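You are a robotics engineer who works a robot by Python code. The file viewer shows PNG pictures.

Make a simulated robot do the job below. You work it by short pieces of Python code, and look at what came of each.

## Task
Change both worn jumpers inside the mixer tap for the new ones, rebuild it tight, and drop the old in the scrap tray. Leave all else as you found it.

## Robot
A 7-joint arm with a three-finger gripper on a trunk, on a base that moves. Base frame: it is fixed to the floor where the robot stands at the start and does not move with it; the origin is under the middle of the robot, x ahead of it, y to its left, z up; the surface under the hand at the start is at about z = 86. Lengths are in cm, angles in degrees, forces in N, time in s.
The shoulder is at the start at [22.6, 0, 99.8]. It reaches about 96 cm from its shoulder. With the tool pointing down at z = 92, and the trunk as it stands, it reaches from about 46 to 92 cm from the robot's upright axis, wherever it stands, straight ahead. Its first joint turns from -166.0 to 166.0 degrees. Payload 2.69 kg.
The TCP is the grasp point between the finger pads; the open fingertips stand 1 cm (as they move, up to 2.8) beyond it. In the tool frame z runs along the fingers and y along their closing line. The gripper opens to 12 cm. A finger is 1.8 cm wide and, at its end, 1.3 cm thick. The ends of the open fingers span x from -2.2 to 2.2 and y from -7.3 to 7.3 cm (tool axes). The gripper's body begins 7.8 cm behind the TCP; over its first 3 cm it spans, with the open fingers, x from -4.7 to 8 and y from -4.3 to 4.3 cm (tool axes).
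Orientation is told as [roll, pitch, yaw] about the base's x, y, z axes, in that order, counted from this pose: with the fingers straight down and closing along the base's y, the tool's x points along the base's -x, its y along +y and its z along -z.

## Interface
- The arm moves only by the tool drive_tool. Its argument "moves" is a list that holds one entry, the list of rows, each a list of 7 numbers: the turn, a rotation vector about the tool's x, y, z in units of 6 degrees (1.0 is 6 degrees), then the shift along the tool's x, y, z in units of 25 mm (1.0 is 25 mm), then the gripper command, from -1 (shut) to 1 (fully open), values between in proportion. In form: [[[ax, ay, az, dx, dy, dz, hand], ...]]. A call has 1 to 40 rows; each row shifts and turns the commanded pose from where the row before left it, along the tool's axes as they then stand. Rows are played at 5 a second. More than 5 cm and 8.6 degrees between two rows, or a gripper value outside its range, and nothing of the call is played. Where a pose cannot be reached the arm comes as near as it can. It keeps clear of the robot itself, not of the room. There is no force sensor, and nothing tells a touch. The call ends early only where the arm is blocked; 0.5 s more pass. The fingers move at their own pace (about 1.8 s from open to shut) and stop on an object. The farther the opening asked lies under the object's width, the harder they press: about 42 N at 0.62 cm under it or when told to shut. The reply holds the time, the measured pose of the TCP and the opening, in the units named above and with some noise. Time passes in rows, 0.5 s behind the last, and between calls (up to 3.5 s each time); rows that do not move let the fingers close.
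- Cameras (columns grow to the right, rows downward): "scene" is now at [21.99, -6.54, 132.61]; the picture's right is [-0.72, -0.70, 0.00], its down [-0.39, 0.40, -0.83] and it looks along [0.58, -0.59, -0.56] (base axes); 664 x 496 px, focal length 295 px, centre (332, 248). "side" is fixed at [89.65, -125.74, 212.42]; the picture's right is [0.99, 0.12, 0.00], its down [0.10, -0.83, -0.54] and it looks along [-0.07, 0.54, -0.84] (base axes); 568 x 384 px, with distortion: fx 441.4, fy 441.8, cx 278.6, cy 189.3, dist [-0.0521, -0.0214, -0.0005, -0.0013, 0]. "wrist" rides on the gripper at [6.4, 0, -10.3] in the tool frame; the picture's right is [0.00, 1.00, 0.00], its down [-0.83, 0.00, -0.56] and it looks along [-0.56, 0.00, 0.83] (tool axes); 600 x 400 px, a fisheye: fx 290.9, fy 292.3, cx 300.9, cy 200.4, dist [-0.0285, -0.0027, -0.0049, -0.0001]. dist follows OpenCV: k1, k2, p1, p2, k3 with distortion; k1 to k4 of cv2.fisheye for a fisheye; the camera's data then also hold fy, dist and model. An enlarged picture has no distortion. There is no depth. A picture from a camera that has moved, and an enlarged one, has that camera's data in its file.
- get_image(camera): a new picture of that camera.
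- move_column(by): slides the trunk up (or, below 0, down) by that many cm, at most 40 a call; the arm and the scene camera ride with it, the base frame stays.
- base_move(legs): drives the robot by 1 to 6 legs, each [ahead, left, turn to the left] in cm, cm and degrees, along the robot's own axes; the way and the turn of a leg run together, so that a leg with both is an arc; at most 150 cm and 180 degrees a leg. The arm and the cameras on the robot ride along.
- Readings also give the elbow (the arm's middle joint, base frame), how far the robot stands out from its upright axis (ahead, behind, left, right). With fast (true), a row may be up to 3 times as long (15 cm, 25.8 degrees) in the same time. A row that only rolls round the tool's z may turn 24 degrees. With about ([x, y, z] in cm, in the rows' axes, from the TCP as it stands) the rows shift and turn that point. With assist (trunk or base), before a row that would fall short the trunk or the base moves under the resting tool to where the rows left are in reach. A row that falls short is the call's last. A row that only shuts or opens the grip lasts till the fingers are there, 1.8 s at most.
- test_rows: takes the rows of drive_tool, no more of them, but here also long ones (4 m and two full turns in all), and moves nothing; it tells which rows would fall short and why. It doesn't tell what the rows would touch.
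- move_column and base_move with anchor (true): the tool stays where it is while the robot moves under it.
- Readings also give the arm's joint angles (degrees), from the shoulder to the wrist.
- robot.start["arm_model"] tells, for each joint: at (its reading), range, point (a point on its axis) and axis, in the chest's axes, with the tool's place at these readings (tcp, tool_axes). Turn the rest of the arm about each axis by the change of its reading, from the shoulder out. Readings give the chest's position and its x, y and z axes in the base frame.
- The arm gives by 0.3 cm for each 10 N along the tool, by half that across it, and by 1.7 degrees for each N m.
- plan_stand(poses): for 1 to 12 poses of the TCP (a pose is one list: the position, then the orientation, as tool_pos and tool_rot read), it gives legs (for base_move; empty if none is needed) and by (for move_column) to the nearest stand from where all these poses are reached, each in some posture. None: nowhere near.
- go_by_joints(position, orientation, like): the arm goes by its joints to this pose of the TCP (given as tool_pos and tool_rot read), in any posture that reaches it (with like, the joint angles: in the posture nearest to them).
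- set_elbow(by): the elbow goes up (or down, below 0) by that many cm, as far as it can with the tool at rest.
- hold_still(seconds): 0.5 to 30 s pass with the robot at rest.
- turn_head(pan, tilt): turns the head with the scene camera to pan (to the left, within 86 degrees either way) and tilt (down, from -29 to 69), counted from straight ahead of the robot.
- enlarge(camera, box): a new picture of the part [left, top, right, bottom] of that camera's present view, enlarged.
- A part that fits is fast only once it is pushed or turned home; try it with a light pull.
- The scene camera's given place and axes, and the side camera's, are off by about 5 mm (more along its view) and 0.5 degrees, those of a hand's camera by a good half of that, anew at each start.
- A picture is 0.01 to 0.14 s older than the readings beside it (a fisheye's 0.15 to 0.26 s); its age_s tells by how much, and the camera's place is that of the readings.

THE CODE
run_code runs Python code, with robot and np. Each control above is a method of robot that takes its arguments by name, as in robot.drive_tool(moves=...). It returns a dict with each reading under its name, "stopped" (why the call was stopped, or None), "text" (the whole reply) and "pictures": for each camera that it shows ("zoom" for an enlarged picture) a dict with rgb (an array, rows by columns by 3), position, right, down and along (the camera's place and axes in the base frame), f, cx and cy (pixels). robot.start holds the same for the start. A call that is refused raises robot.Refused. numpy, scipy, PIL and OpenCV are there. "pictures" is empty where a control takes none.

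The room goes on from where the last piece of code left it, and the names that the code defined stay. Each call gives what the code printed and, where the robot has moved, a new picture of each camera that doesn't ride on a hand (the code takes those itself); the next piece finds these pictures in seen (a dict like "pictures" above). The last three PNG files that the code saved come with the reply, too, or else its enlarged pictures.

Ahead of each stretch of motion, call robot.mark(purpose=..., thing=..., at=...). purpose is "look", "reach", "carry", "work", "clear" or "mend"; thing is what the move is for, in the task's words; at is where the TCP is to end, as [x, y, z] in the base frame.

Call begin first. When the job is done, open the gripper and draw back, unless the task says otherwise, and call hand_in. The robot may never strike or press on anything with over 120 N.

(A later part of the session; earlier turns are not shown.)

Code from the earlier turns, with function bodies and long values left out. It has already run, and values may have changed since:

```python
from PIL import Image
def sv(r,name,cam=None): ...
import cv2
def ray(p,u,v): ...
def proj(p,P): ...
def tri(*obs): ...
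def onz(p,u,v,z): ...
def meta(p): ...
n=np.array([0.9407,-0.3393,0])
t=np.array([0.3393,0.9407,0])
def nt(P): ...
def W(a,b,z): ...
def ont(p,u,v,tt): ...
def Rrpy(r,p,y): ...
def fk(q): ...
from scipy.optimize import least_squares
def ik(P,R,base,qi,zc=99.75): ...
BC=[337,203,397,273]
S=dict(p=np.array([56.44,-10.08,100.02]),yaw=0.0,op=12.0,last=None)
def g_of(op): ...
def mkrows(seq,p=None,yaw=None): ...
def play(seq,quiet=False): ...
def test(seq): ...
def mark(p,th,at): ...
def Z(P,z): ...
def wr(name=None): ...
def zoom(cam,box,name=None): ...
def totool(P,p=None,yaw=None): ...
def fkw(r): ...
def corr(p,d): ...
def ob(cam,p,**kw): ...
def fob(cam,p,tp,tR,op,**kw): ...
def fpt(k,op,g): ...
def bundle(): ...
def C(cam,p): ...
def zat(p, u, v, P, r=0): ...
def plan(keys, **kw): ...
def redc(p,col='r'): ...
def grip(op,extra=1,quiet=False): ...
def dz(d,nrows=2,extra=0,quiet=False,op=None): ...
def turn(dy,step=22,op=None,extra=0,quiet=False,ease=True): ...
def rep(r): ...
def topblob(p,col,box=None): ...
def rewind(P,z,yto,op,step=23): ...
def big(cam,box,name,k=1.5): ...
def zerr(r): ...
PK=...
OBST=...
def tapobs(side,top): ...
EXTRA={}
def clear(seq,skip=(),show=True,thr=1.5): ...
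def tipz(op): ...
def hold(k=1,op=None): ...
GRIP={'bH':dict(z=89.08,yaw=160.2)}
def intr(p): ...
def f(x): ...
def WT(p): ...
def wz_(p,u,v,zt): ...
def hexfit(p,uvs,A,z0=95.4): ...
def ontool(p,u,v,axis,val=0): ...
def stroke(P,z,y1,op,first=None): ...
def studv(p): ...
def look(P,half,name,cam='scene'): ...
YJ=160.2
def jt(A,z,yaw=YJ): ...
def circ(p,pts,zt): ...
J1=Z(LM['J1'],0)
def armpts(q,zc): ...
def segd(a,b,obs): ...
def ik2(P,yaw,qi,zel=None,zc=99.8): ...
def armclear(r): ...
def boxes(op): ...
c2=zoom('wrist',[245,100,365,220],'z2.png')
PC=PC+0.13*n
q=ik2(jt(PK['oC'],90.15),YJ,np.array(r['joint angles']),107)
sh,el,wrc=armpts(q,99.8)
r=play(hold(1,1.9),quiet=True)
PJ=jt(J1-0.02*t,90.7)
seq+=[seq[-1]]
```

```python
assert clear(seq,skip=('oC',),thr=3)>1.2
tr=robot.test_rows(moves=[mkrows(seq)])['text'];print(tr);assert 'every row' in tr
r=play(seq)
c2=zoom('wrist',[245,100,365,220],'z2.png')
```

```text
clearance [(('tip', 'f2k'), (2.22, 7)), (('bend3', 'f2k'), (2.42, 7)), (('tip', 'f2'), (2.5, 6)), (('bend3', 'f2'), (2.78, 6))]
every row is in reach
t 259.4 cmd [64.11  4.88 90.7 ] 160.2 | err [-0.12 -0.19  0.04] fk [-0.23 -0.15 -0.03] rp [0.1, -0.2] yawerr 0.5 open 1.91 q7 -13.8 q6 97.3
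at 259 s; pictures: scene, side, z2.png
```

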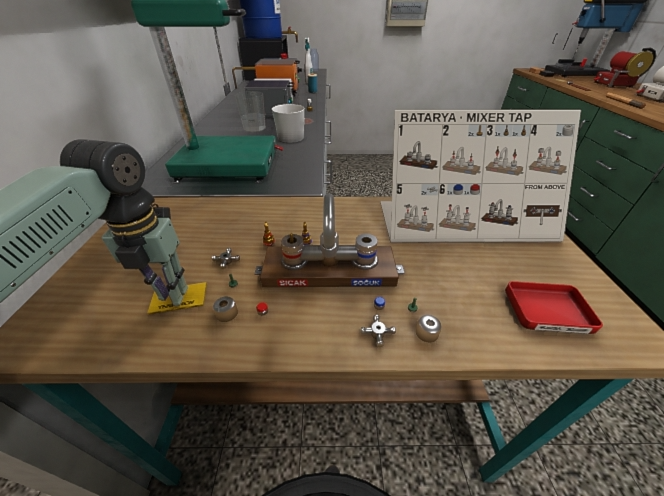

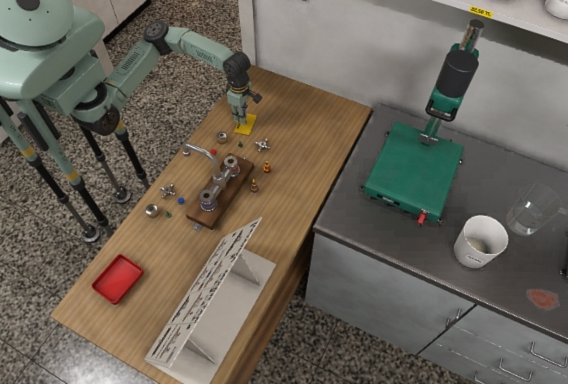

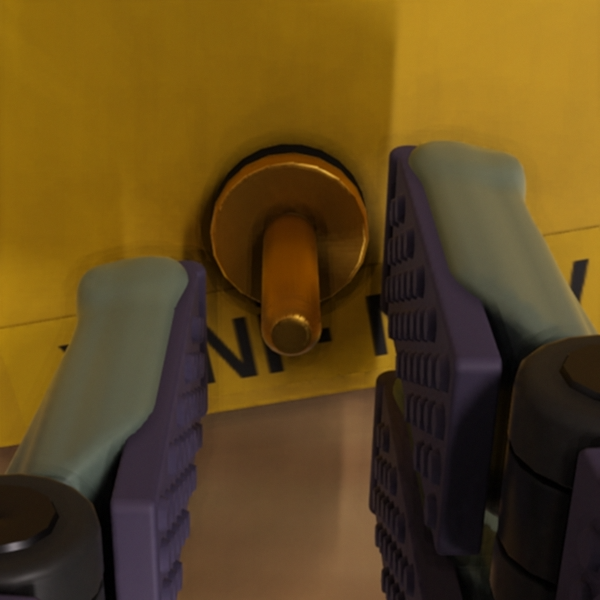

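```python
P=S['p']+0.14*n+0.03*t
mark('reach','new jumper',P)
r=play([(P,YJ,1.9),(P,YJ,0.25),(P,YJ,0.25),(P,YJ,0.25)])
c1=zoom('wrist',[245,100,365,220],'z3.png')
assert 0.5<r['opening']<0.7
mark('carry','new jumper',Z(PC,97.3))
seq=plan([(Z(P,95.5),YJ,0.25),(W(74,-9,101.8),YJ,0.25),(W(78.6,-19,102),YJ,0.25),(W(78.6,-29,102),YJ,0.25),(Z(PC,101.4),YJ,0.25),(Z(PC,99.25),YJ,0.25)],rad=[2,5,5,3.5,1.3],vend=0.3,acc=1.0);seq+=[seq[-1]]*2
assert clear([(p,y,0.6) for p,y,o in seq],skip=('Cbody','Csp'),thr=3)>1.2
r=play(seq)
a1=zoom('scene',[332,205,402,265],'z1.png')
c2=zoom('wrist',[245,100,365,220],'z2.png')
```

```text
t 260.7 cmd [64.25  4.91 90.7 ] 160.2 | err [-0.3  -0.26 -0.04] fk [-0.28 -0.14  0.01] rp [0.1, -0.1] yawerr 0.6 open 0.58 q7 -13.8 q6 97.3 
clearance [(('Hsp', 'f2'), (1.4, 9)), (('riser', 'f1k'), (1.75, 14)), (('bend1', 'f1k'), (1.75, 14)), (('bend2', 'f1k'), (2.08, 14))]
t 264.8 cmd [ 72.27 -32.67  99.25] 160.2 | err [ 0.13 -0.11 -0.11] fk [ 0.13 -0.11 -0.07] rp [0.1, -0.1] yawerr 0.6 open 0.58 q7 -57.1 q6 99.0
at 265 s; pictures: scene, side, z3.png, z1.png, z2.png
```

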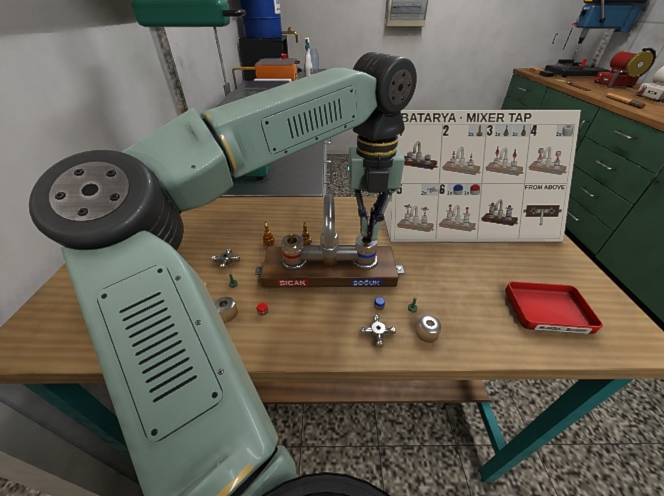

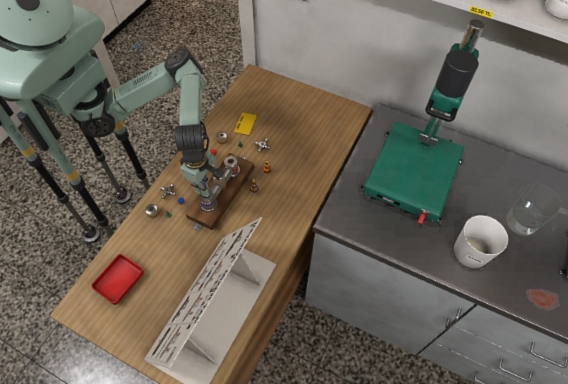

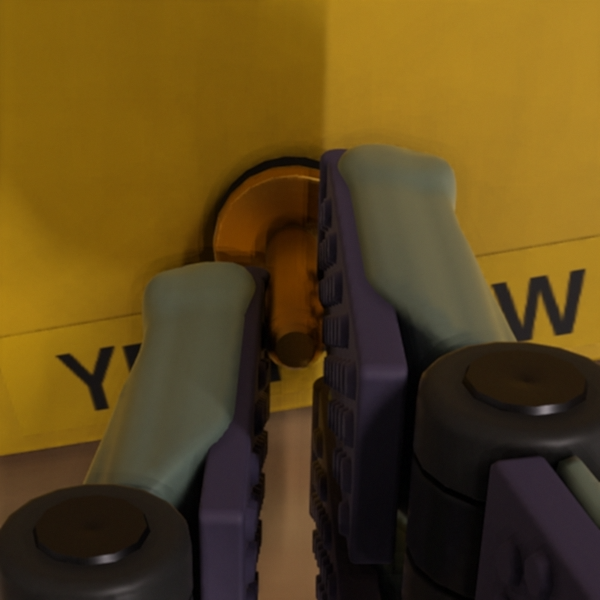

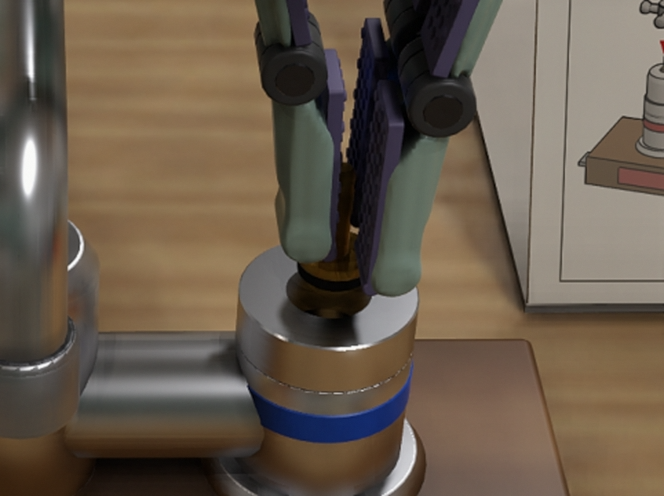

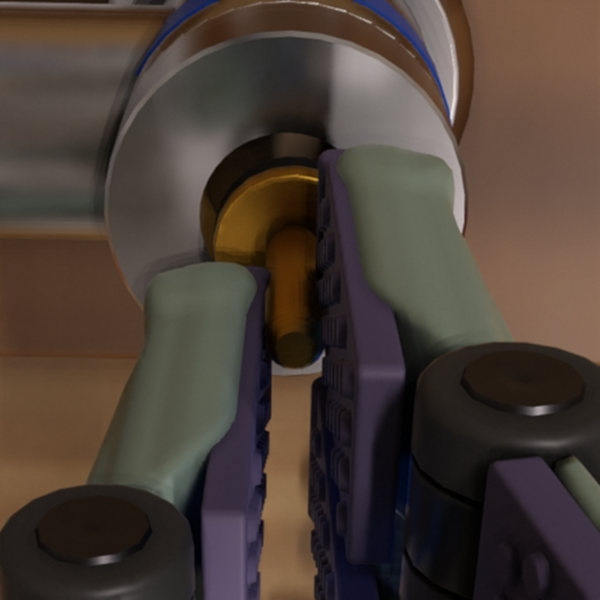

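```python
zt=99.17-94.27
co,ro=circ(c2,[(287,33),(106,205),(468,205),(150,91),(420,86),(135,298),(292,375)],zt)
cd,rd=circ(c2,[(293,166),(214,243),(240,185),(319,170)],4.0)
print(co,ro,cd,rd)
d=Rrpy(0,0,YJ)@np.r_[co-cd,0];print(nt(d));assert np.linalg.norm(d)<0.3
PH=S['p']+0.85*d
mark('carry','new jumper',Z(PH,97.2))
r=play([(Z(PH,z),YJ,0.25) for z in (99.1,98.85,98.55,98.2,98.2)])
c2=zoom('wrist',[245,100,365,220],'z2.png')
assert zerr(r)<0.2
r=play([(Z(PH,z),YJ,0.25) for z in (97.8,97.45,97.15,97.15)])
c3=zoom('wrist',[245,100,365,220],'z3.png')
```

```text
[ 0.59 -0.08] 2.169 [ 0.64 -0.01] 0.901
[-0.05  0.07  0.  ]
t 265.9 cmd [ 72.23 -32.61  98.2 ] 160.2 | err [-0.03 -0.2  -0.16] fk [ 0.05 -0.12 -0.06] rp [0.2, -0.2] yawerr 0.6 open 0.58 q7 -57.4 q6 98.2 
t 266.8 cmd [ 72.23 -32.61  97.15] 160.2 | err [-0.01 -0.08  0.07] fk [ 0.06 -0.02  0.11] rp [0.1, -0.1] yawerr 0.6 open 0.58 q7 -57.6 q6 97.3
at 267 s; pictures: scene, side, z2.png, z3.png
```

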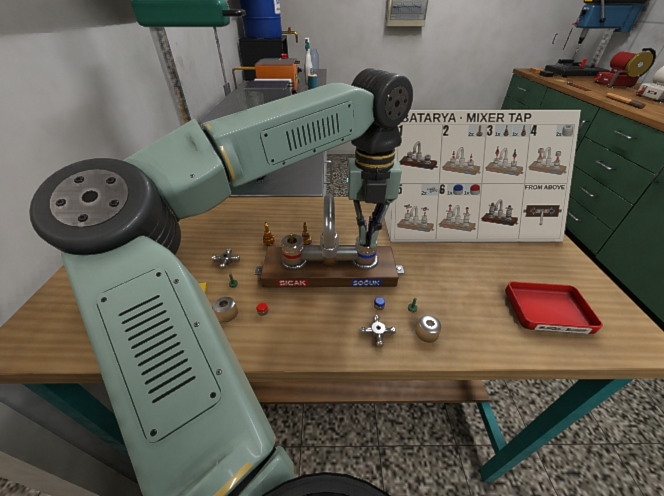

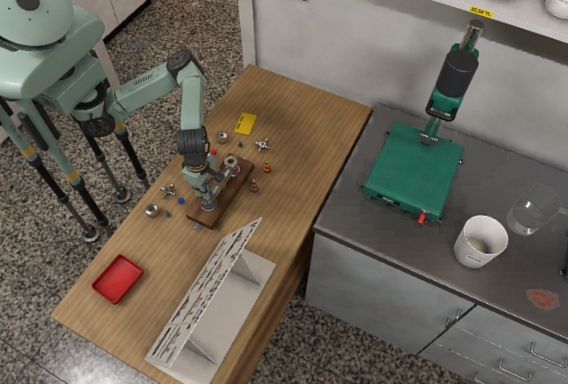

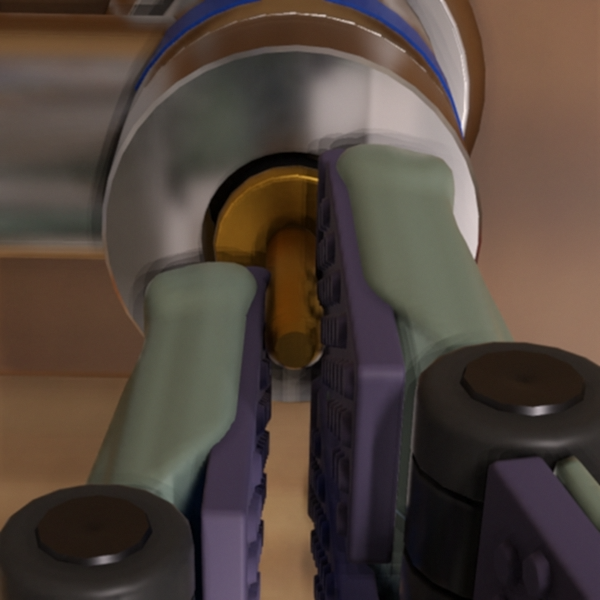

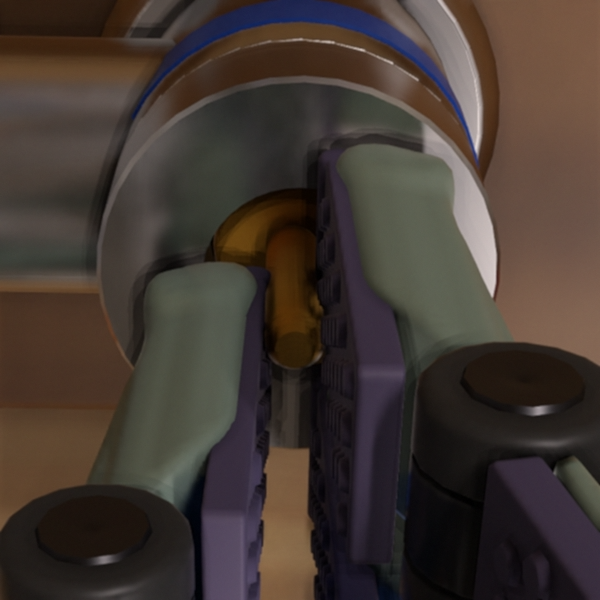

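```python
mark('clear','new jumper',Z(PH,100))
r=play([(Z(PH,97.28),YJ,2.0)],quiet=True)
mark('reach','cold headgear',Z(PK['gC'],89.58))
seq=plan([(Z(PH,100.8),YJ,2.0),(Z(W(79.5,-28.5,0),101),159.8,4.0),(Z(PK['gC'],98),159.8,4.0),(Z(PK['gC'],89.58),159.8,4.0)],rad=[1.2,4,2],vend=0.35);seq+=[seq[-1]]
assert clear(seq,skip=('Cbody','Csp'),thr=3)>1.0
r=play(seq)
a1=zoom('scene',BC,'z1.png')
c2=zoom('wrist',[215,90,395,270],'z2.png')
```

```text
clearance [(('riser', 'f1k'), (1.52, 2)), (('bend1', 'f1k'), (1.52, 2)), (('gC', 'f2'), (1.55, 7)), (('gC', 'f2k'), (1.55, 9))]
t 270.2 cmd [ 82.5  -19.5   89.58] 159.8 | err [-0.05 -0.12  0.13] fk [-0.08 -0.1  -0.04] rp [0.1, -0.2] yawerr 0.5 open 3.97 q7 -34.4 q6 95.0
at 270 s; pictures: scene, side, z1.png, z2.png
```

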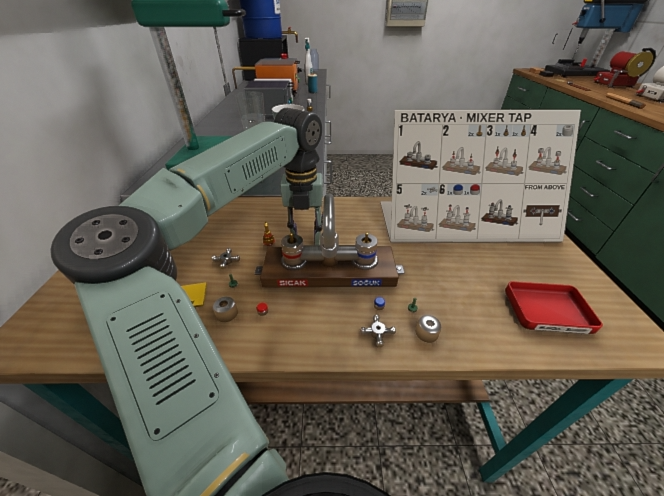

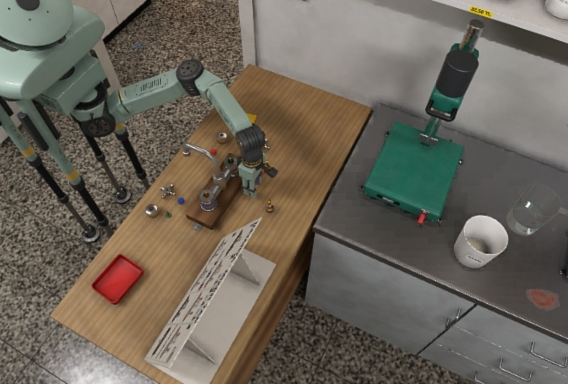

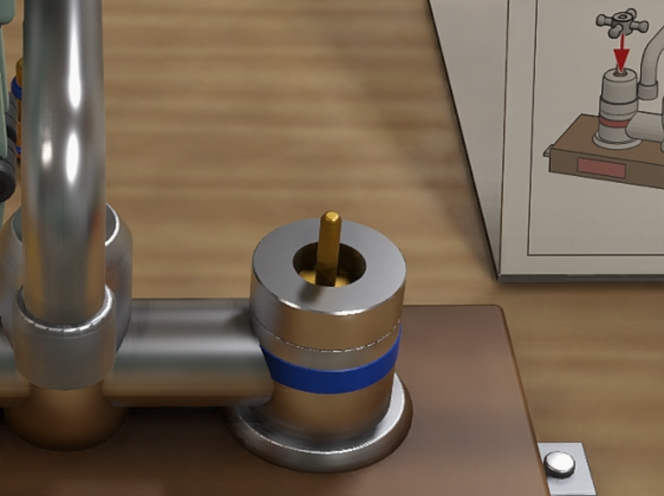

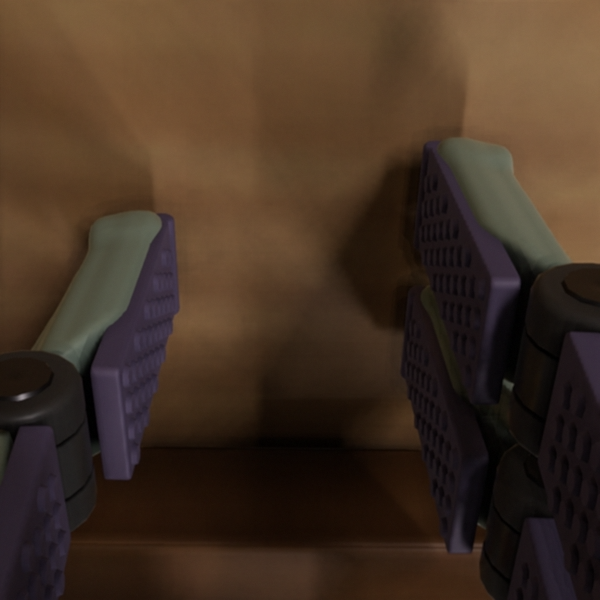

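```python
b1=big('side',[230,150,300,225],'z1.png',1.5)
b2=big('side',[255,192,285,220],'z2.png',1.2)
w=wr('z3.png')
for s in seq: print(nt(s[0]),round(s[1],1),s[2])
```

```text
[ 72.23 -32.61  98.17] 160.2 2.0
[ 72.33 -32.56 100.21] 160.2 2.0
[ 74.92 -31.09 100.87] 160.1 4.0
[ 78.07 -28.99 100.83] 159.9 4.0
[ 80.26 -26.01 100.15] 159.8 4.0
[ 81.47 -22.59  99.03] 159.8 4.0
[ 82.44 -19.69  97.13] 159.8 4.0
[ 82.5  -19.5   94.02] 159.8 4.0
[ 82.5  -19.5   91.72] 159.8 4.0
[ 82.5  -19.5   90.23] 159.8 4.0
[ 82.5  -19.5   89.58] 159.8 4.0
[ 82.5  -19.5   89.58] 159.8 4.0
at 270 s; pictures: z1.png, z2.png, z3.png
```

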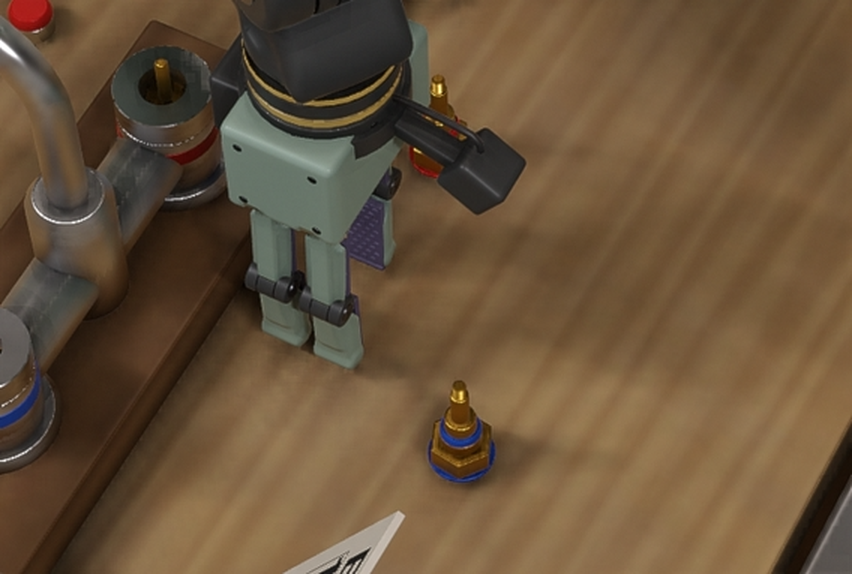

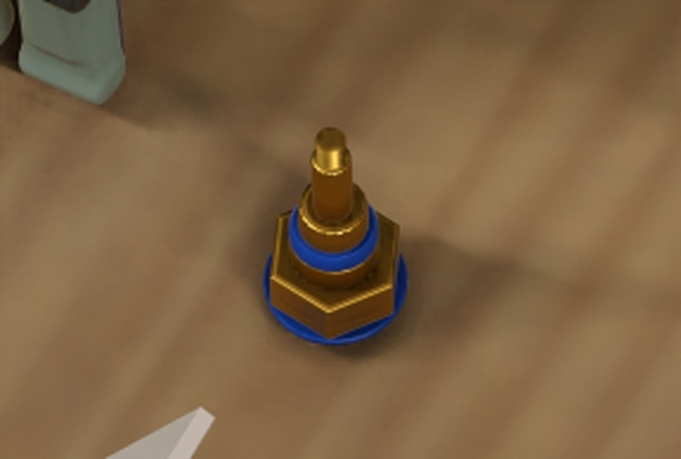

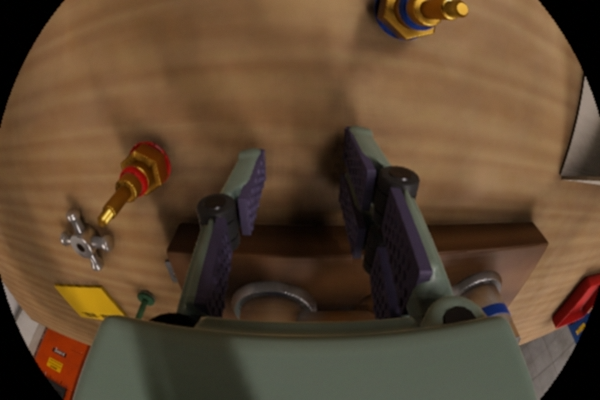

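```python
pD=C('side',b2)
wz3=zoom('wrist',[360,0,480,80],'z1.png')
print('stud from side',nt(onz(pD,330/1.2,139/1.2,92.1)))
o,d=ray(WT(w),461,9);R=Rrpy(0,0,S['yaw']);ow=S['p']+R@o;dw=R@d
print('stud from wrist',nt(ow+dw*(92.1-ow[2])/dw[2]))
Xs=onz(pD,330/1.2,139/1.2,92.1)
def hexfit2(p,uvs,X0,z):
    def f(x):
        out=[]
        for k,u,v in uvs:
            a=np.radians(x[2]+60*k);P=np.array([x[0],x[1],z])+1.4*np.array([np.cos(a),np.sin(a),0])
            out+=list(proj(p,P)[0]-[u,v])
        return out
    best=min((least_squares(f,[X0[0],X0[1],a0]) for a0 in range(0,360,60)),key=lambda s:s.cost)
    return nt([best.x[0],best.x[1],z]),round(best.x[2]%60,1),round(best.cost,1)
print(hexfit2(pD,[(0,329/1.2,309/1.2),(1,394/1.2,281/1.2),(2,398/1.2,222/1.2),(-1,271/1.2,274/1.2),(-2,277/1.2,216/1.2)],Xs,87.66))
al=zoom('scene',[140,200,470,360],'z2.png');pS=C('scene',al)
im=al['rgb'].copy()
for k,z in dict(bH=87.4,sH=88.9,hH=87.6,gH=92.1,oH=88.95,bC=87.4,hC=87.6,sC=88.9,oC=88.95).items():
    u,v=proj(pS,Z(PK[k],z))[0];cv2.circle(im,(int(u),int(v)),2,(255,0,255),-1)
Image.fromarray(im).resize((1328,992),Image.LANCZOS).save('z2.png')
```

```text
stud from side [ 90.82 -24.12  92.1 ]
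stud from wrist [ 90.66 -24.03  92.1 ]
(array([ 90.77, -23.99,  87.66]), np.float64(33.6), np.float64(2.0))
at 270 s; pictures: z1.png, z2.png
```

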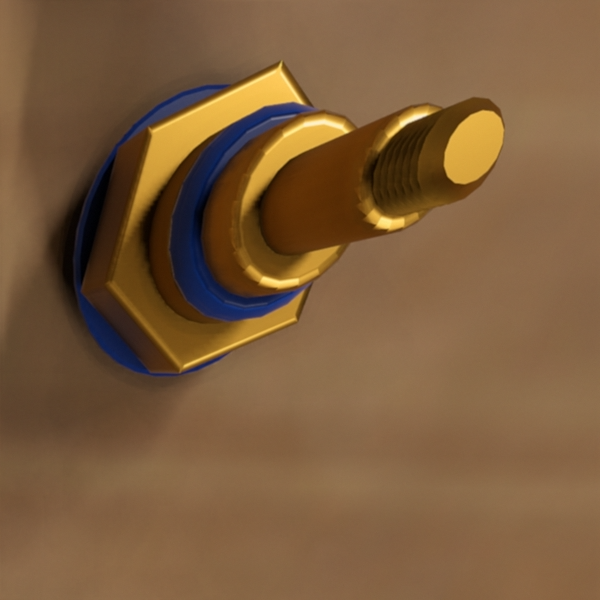

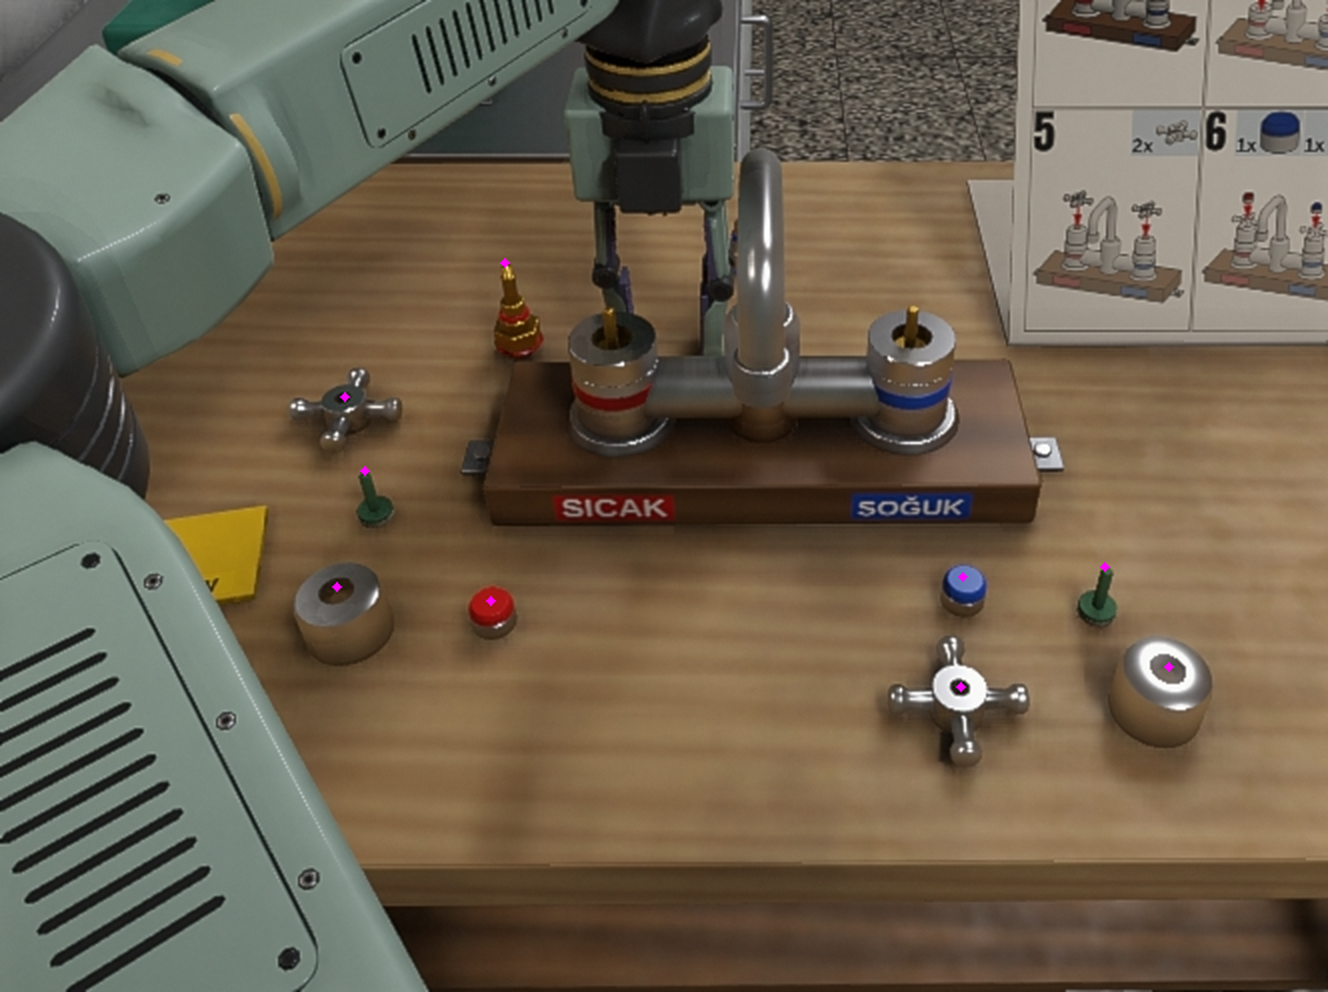

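```python
Q=np.array([S['p']+Rrpy(0,0,S['yaw'])@wz_(wz3,u,v,89.6-87.66) for u,v in [(281,62),(148,128),(105,281),(180,371),(300,322)]])
A=np.c_[2*Q[:,:2],np.ones(5)];s=np.linalg.lstsq(A,(Q[:,:2]**2).sum(1),rcond=None)[0]
print(nt([s[0],s[1],0]),(np.degrees(np.arctan2(Q[:,1]-s[1],Q[:,0]-s[0]))%60).round(1))
PK['gC']=W(90.75,-24.0,0);EXTRA['gC']=(Z(PK['gC'],86),Z(PK['gC'],91.9),0.45)
q=ik2(Z(PK['gC'],89.5),153,np.array(r['joint angles']),107);sh,el,wrc=armpts(q,99.8);print(nt(el),segd(el,wrc,OBST))
assert segd(el,wrc,OBST)>6
YG=153.2
mark('mend','cold headgear',Z(PK['gC'],89.58))
seq=plan([(Z(S['p'],94),159.8,4.0),(Z(W(86,-21.5,0),97),157,4.0),(Z(PK['gC'],97),YG,4.0),(Z(PK['gC'],95.6),YG,4.0)],rad=[2.5,3,1],vend=0.4,v=3);seq+=[seq[-1]]
assert clear(seq,thr=3)>1.0
tr=robot.test_rows(moves=[mkrows(seq+[(Z(PK['gC'],z),YG,4.0) for z in (93,89.5)])])['text'];print(tr);assert 'every row' in tr
r=play(seq);armclear(r)
c2=zoom('wrist',[215,70,395,250],'z2.png')
```

```text
[ 90.68 -24.12   0.  ] [32.8 32.5 30.  31.1 32.2]
[ 57.3  -11.61 107.07] 8.340803715333635
clearance [(('gC', 'f2'), (1.74, 7)), (('gC', 'f1'), (1.74, 7))]
every row is in reach
t 272.5 cmd [ 90.75 -24.    95.6 ] 153.2 | err [ 0.03 -0.08  0.03] fk [ 0.04 -0.07  0.04] rp [0.1, 0.1] yawerr 0.2 open 3.97 q7 -16.0 q6 102.2 
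elbow [ 57.  -13.6 110.7] forearm axis to spout 10.4 elbow to spout 13.2 upper 13.1
at 272 s; pictures: scene, side, z2.png
```

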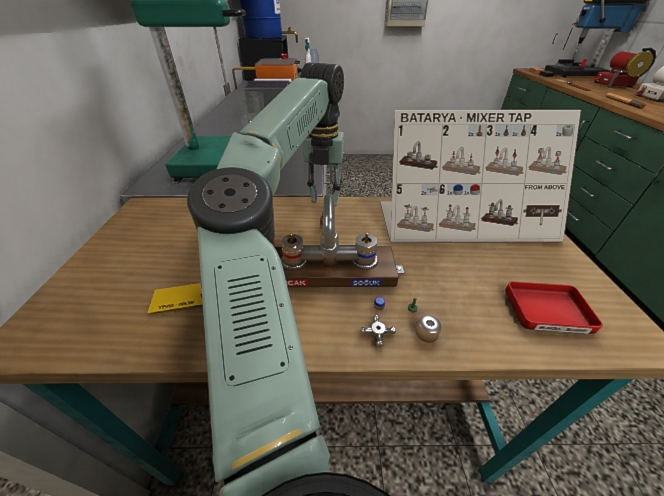

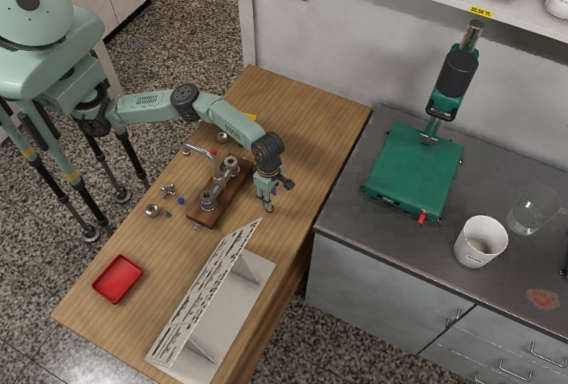

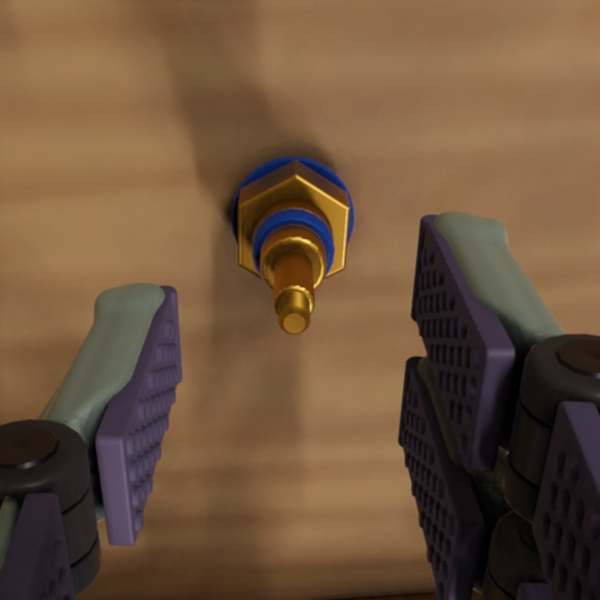

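```python
def hexw(p,uvs,zt):
    Q=np.array([wz_(p,u,v,zt)[:2] for u,v in uvs]);A=np.c_[2*Q,np.ones(len(Q))];s=np.linalg.lstsq(A,(Q**2).sum(1),rcond=None)[0]
    ang=(np.degrees(np.arctan2(Q[:,1]-s[1],Q[:,0]-s[0]))+30)%60-30
    return s[:2].round(2),round(float(np.sqrt(s[2]+s[0]**2+s[1]**2)),2),round(float(ang.mean()),1)
c,rr,an=hexw(c2,[(297,174),(242,204),(349,208),(240,263),(344,268)],95.62-87.66);print(c,rr,an,wz_(c2,294,323,95.62-92.1))
d=Rrpy(0,0,S['yaw'])@np.r_[c,0];assert np.linalg.norm(d)<0.5
PK['gC']=Z(S['p']+d,0);YG=S['yaw']-an
mark('reach','cold headgear',Z(PK['gC'],89.58))
seq=plan([(Z(PK['gC'],93.5),YG,4.0),(Z(PK['gC'],89.58),YG,4.0)],v=2.5,vend=0.35);seq+=[seq[-1]]
r=play(seq);armclear(r)
c2=zoom('wrist',[215,90,395,270],'z2.png')
```

```text
[-0.1   0.02] 1.38 1.9 [-0.08 -0.    3.52]
t 273.7 cmd [ 90.65 -24.01  89.58] 151.3 | err [ 0.01 -0.09 -0.08] fk [ 0.05  0.09 -0.03] rp [0.0, 0.1] yawerr 0.4 open 3.97 q7 -17.5 q6 97.0 
elbow [ 57.  -11.4 107.9] forearm axis to spout 8.7 elbow to spout 14.1 upper 14.0
at 274 s; pictures: scene, side, z2.png
```

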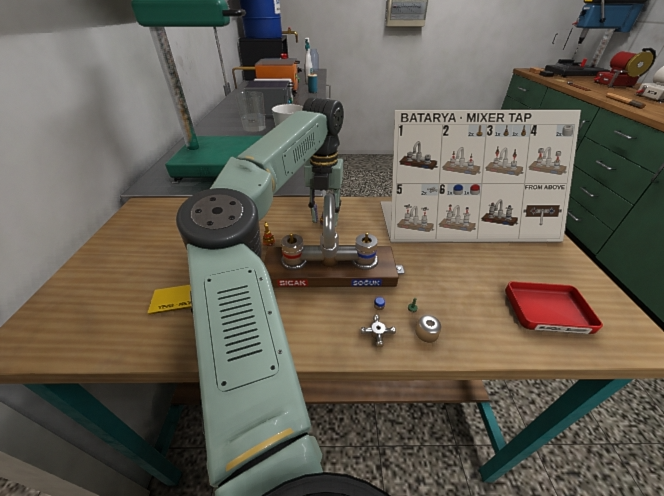

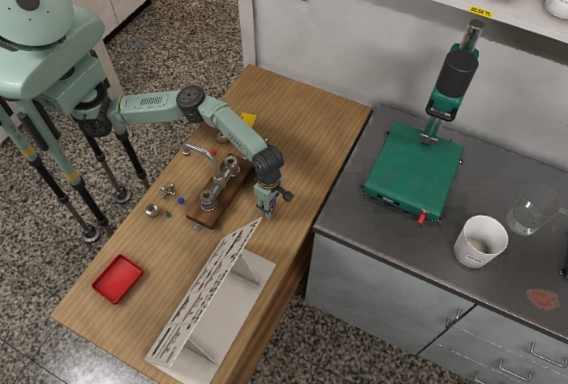

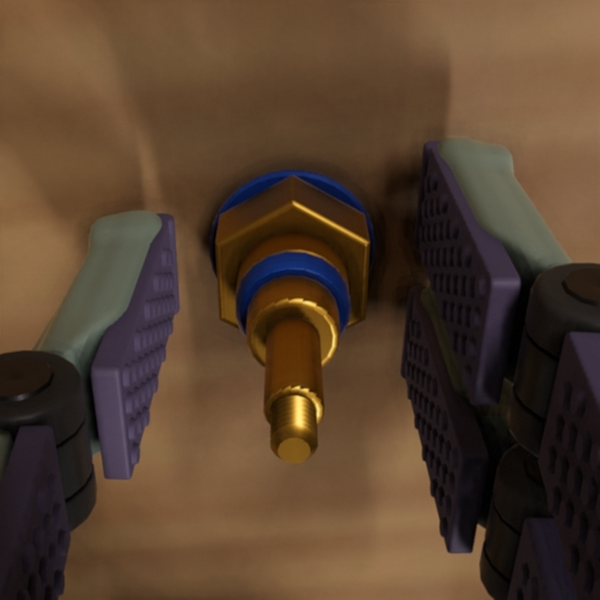

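```python
c,rr,an=hexw(c2,[(293,202),(217,241),(369,243),(221,320),(363,322)],89.55-87.66);print(c,rr,an,wz_(c2,294,450,89.55-92.1))
P=S['p']+Rrpy(0,0,S['yaw'])@np.r_[c[0],0,0]
r=play([(P,YG,4.0),(P,YG,1.2),(P,YG,1.2),(P,YG,1.2)])
c1=zoom('wrist',[215,90,395,270],'z3.png')
assert 2.4<r['opening']<2.6
del EXTRA['gC']
COLD=W(72.87,-32.64,0)
mark('carry','cold headgear',Z(COLD,100.4))
seq=plan([(Z(P,95),YG,1.2),(W(82,-30.5,102.5),190,1.2),(Z(COLD,102.6),219.8,1.2),(Z(COLD,100.4),219.8,1.2)],rad=[2.5,5,1.4],vend=0.3,acc=1.0);seq+=[seq[-1]]*2
assert clear([(p,y,2.5) for p,y,o in seq],skip=('Cbody','Csp'),thr=3)>1.2
r=play(seq)
a1=zoom('scene',BC,'z1.png')
c2=zoom('wrist',[215,90,395,270],'z2.png')
```

```text
[ 0.18 -0.04] 1.37 -0.0 [ 0.33 -0.04 -2.55]
t 275.2 cmd [ 90.83 -24.04  89.58] 151.3 | err [ 0.01 -0.02  0.03] fk [-0.07 -0.01  0.04] rp [0.0, 0.1] yawerr 0.4 open 2.49 q7 -17.3 q6 97.1 
clearance [(('bend2', 'body'), (2.88, 14)), (('top', 'body'), (2.88, 14))]
t 278.7 cmd [ 72.87 -32.64 100.4 ] 219.8 | err [ 0.08 -0.17 -0.01] fk [ 0.   -0.12 -0.04] rp [-0.4, -0.1] yawerr 0.4 open 2.49 q7 -116.1 q6 101.8
at 279 s; pictures: scene, side, z3.png, z1.png, z2.png
```

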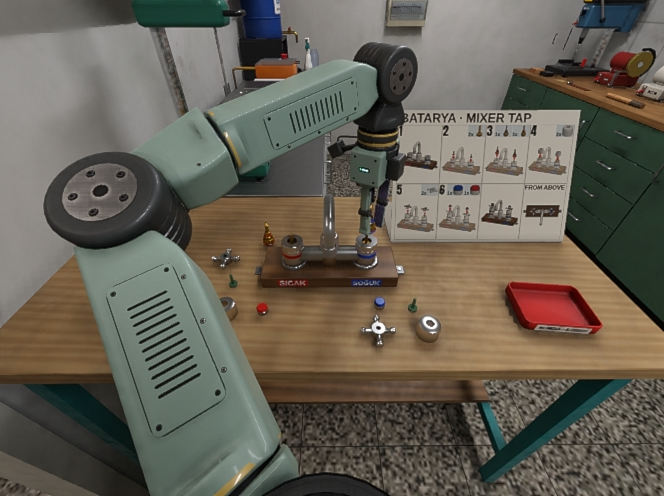

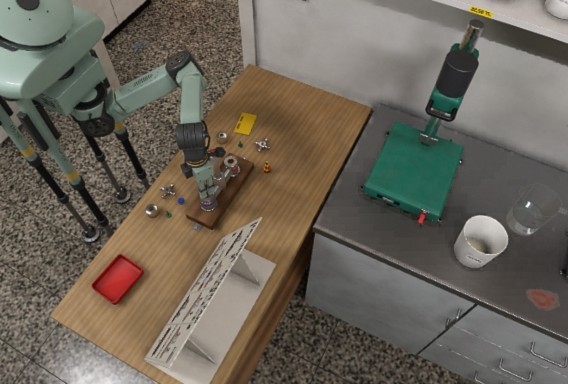

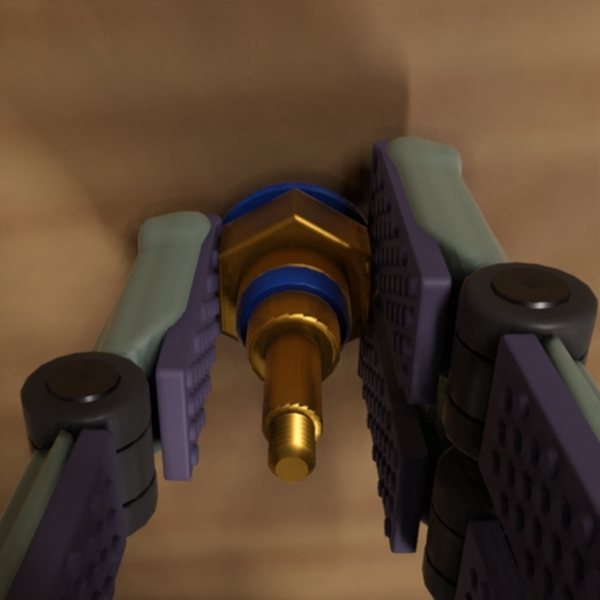

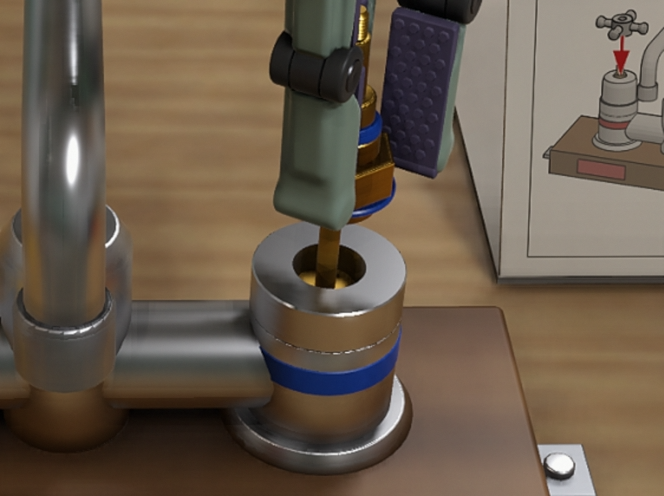

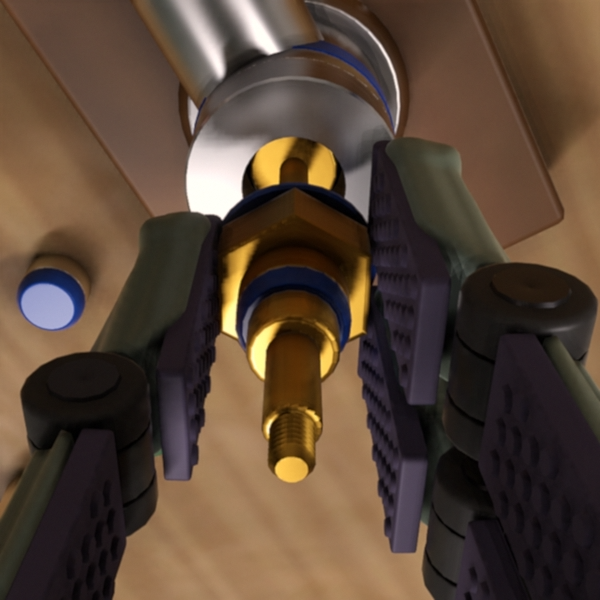

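```python
zt=100.37-94.27
co,ro=circ(c2,[(294,76),(186,190),(215,113),(372,106),(392,135)],zt);cb,rb=circ(c2,[(293,137),(242,185),(345,185),(258,149),(330,150)],zt)
ch,rr,an=hexw(c2,[(296,217),(221,256),(371,258)],1.92)
print(co,ro,cb,rb,'hex',wz_(c2,296,217,1.92),'stud',wz_(c2,292,470,-2.52))
def fixr(p,pts,zt,R):
    Q=np.array([wz_(p,u,v,zt)[:2] for u,v in pts])
    return least_squares(lambda c:np.linalg.norm(Q-c,axis=1)-R,[0,0]).x.round(2)
c_=fixr(c2,[(294,76),(186,190),(215,113),(372,106),(392,135)],zt,2.18);c2_=fixr(c2,[(293,137),(242,185),(345,185),(258,149),(330,150)],zt,1.04);print(c_,c2_)
```

```text
[0.08 0.02] 2.174 [ 0.09 -0.01] 1.034 hex [ 1.3  -0.    1.92] stud [-0.   -0.06 -2.52]
[0.08 0.02] [ 0.09 -0.01]
at 279 s; pictures: none, as the robot has not moved
```

```python
COLD=Z(S['p']+Rrpy(0,0,S['yaw'])@np.array([0.03,0.01,0]),0)
mark('carry','cold headgear',Z(COLD,97.85))
r=play([(Z(COLD,z),219.8,1.2) for z in (100.1,99.75,99.45,99.15,99.15)])
assert zerr(r)<0.2
r=play([(Z(COLD,z),219.8,1.2) for z in (98.7,98.3,98.0,97.8,97.8)])
a1=zoom('scene',BC,'z1.png')
c2=zoom('wrist',[215,90,395,270],'z2.png')
```

```text
t 279.8 cmd [ 72.9  -32.62  99.15] 219.8 | err [-0.04 -0.19  0.5 ] fk [-0.01 -0.09  0.56] rp [0.2, 0.1] yawerr 0.3 open 2.49 q7 -116.4 q6 100.8 
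Traceback (most recent call last):
  File "code83", line 4, in <module>
    assert zerr(r)<0.2
           ^^^^^^^^^^^
AssertionError
at 280 s; pictures: scene, side
```

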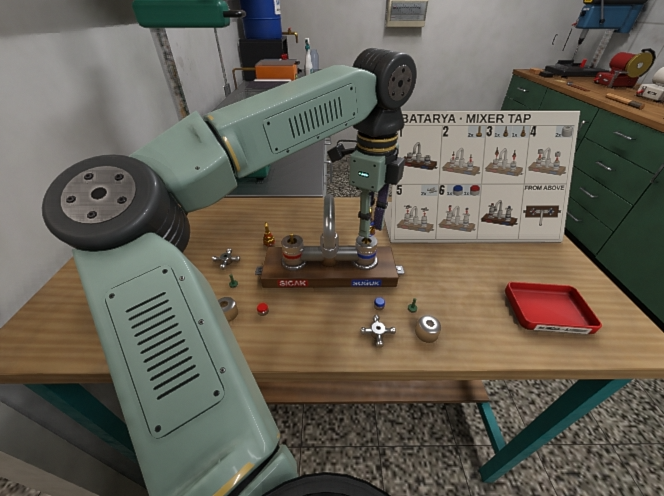

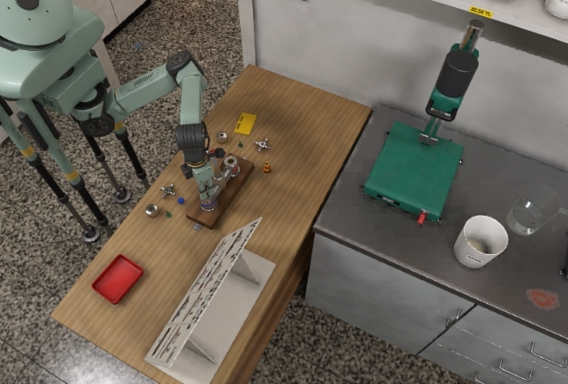

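```python
a1=big('scene',[345,215,390,260],'z1.png',1.3)
c2=zoom('wrist',[255,100,345,190],'z2.png')
b1=big('side',[192,172,224,204],'z3.png',1.5)
```

```text
at 280 s; pictures: z1.png, z2.png, z3.png
```

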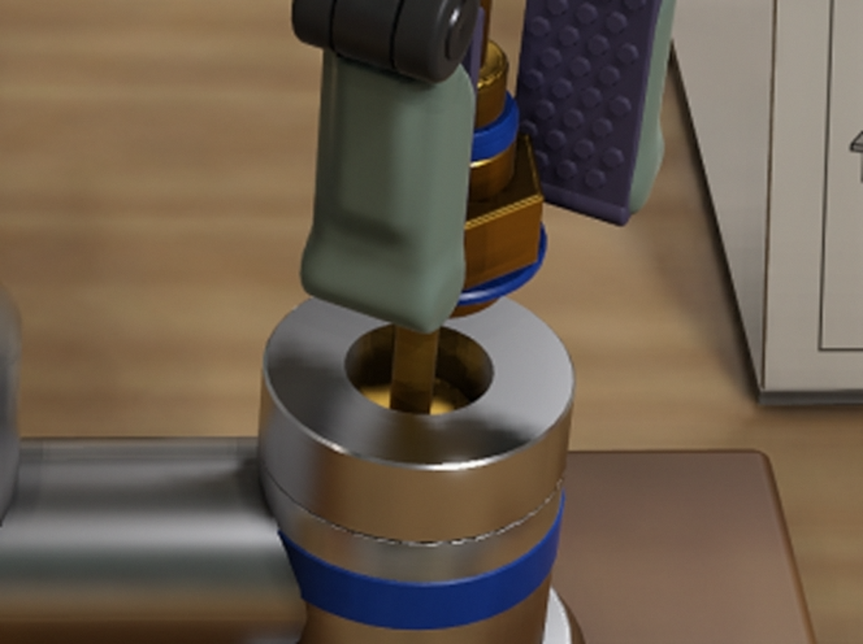

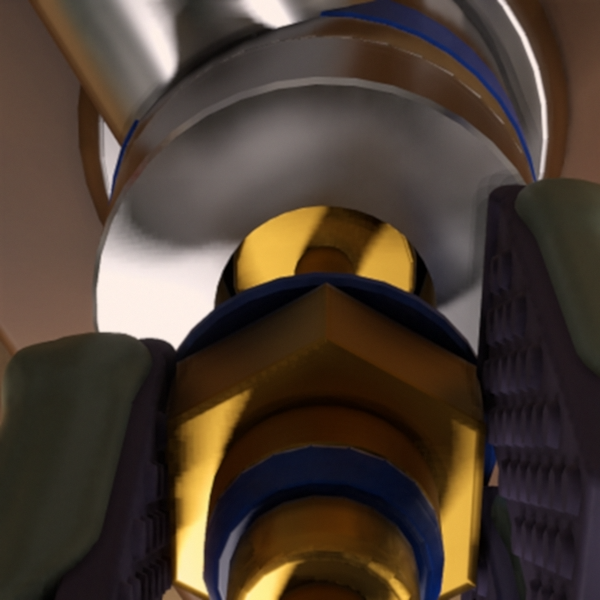

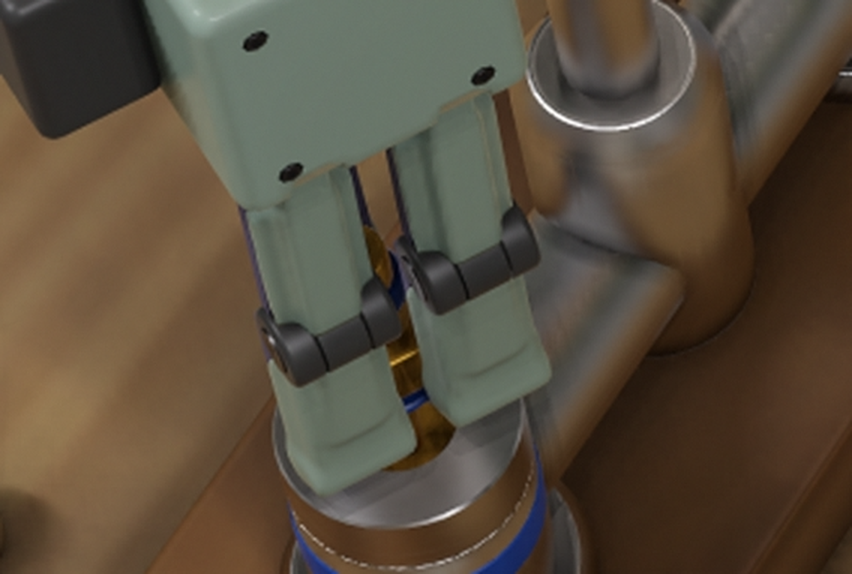

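```python
za=99.68
print('outer',circ(c2,[(322,77),(95,290),(160,145),(480,140),(515,178),(98,325)],za-94.27),'bore',circ(c2,[(325,206),(217,295),(434,295),(255,230),(398,232)],za-94.27))
print('stem base front',wz_(c2,323,246,za-93.33),'disc L/R',wz_(c2,234,272,za-93.33),wz_(c2,415,270,za-93.33))
print('hex top',wz_(c2,327,341,1.92),wz_(c2,175,421,1.92),wz_(c2,480,423,1.92),'bottom',wz_(c2,327,284,3.0))
print('hex',hexw(c2,[(327,341),(174,422),(481,424),(177,583),(474,585)],1.92))
print('washer',circ(c2,[(327,272),(178,348),(476,352),(240,293),(415,295)],3.1))
pS=C('scene',a1);k=1.3
def tat(p,u,v,z): return nt(onz(p,u/k,v/k,z))
print('scene bore',tat(pS,419,370,94.27),'stem',zat(pS,417/k,335/k,W(72.87,0,0)),'washer right',zat(pS,548/k,243/k,W(72.87,0,0)))
```

```text
outer (array([ 0.12, -0.02]), 2.113) bore (array([0.07, 0.01]), 1.024)
stem base front [ 0.35 -0.01  6.35] disc L/R [ 0.08 -0.88  6.35] [0.12 0.89 6.35]
hex top [ 1.32 -0.01  1.92] [ 0.65 -1.16  1.92] [0.66 1.16 1.92] bottom [ 1.32 -0.01  3.  ]
hex (array([-0.08,  0.  ]), 1.39, -0.3)
washer (array([-0.05, -0.  ]), 1.431)
scene bore [ 72.77 -32.69  94.27] stem [ 72.87 -32.63  94.82] washer right [ 72.87 -34.32  96.42]
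at 280 s; pictures: none, as the robot has not moved
```

```python
C0=COLD.copy();COLD=Z(C0+Rrpy(0,0,S['yaw'])@np.array([0.19,0.0,0]),0)
mark('mend','cold headgear',Z(COLD,99.2))
r=play([(Z(C0,99.85),219.8,1.2),(Z(COLD,99.9),219.8,1.2),(Z(COLD,99.8),219.8,1.2)]+[(Z(COLD,z),219.8,1.2) for z in (99.55,99.3,99.3)])
c2=zoom('wrist',[255,100,345,190],'z2.png')
if zerr(r)<0.15:
    mark('carry','cold headgear',Z(COLD,97.85))
    r=play([(Z(COLD,z),219.8,1.2) for z in (98.9,98.5,98.15,97.85,97.85)])
a1=big('scene',[345,215,390,260],'z1.png',1.3)
c3=zoom('wrist',[255,100,345,190],'z3.png')
```

```text
t 281.2 cmd [ 72.99 -32.46  99.3 ] 219.8 | err [ 0.07 -0.21 -0.09] fk [ 0.12 -0.09  0.01] rp [-0.1, -0.1] yawerr 0.3 open 2.49 q7 -116.1 q6 100.7 
t 282.2 cmd [ 72.99 -32.46  97.85] 219.8 | err [-0.13 -0.16  0.19] fk [ 0.03 -0.17  0.24] rp [-0.2, 0.0] yawerr 0.2 open 2.49 q7 -116.5 q6 99.7
at 282 s; pictures: scene, side, z2.png, z1.png, z3.png
```

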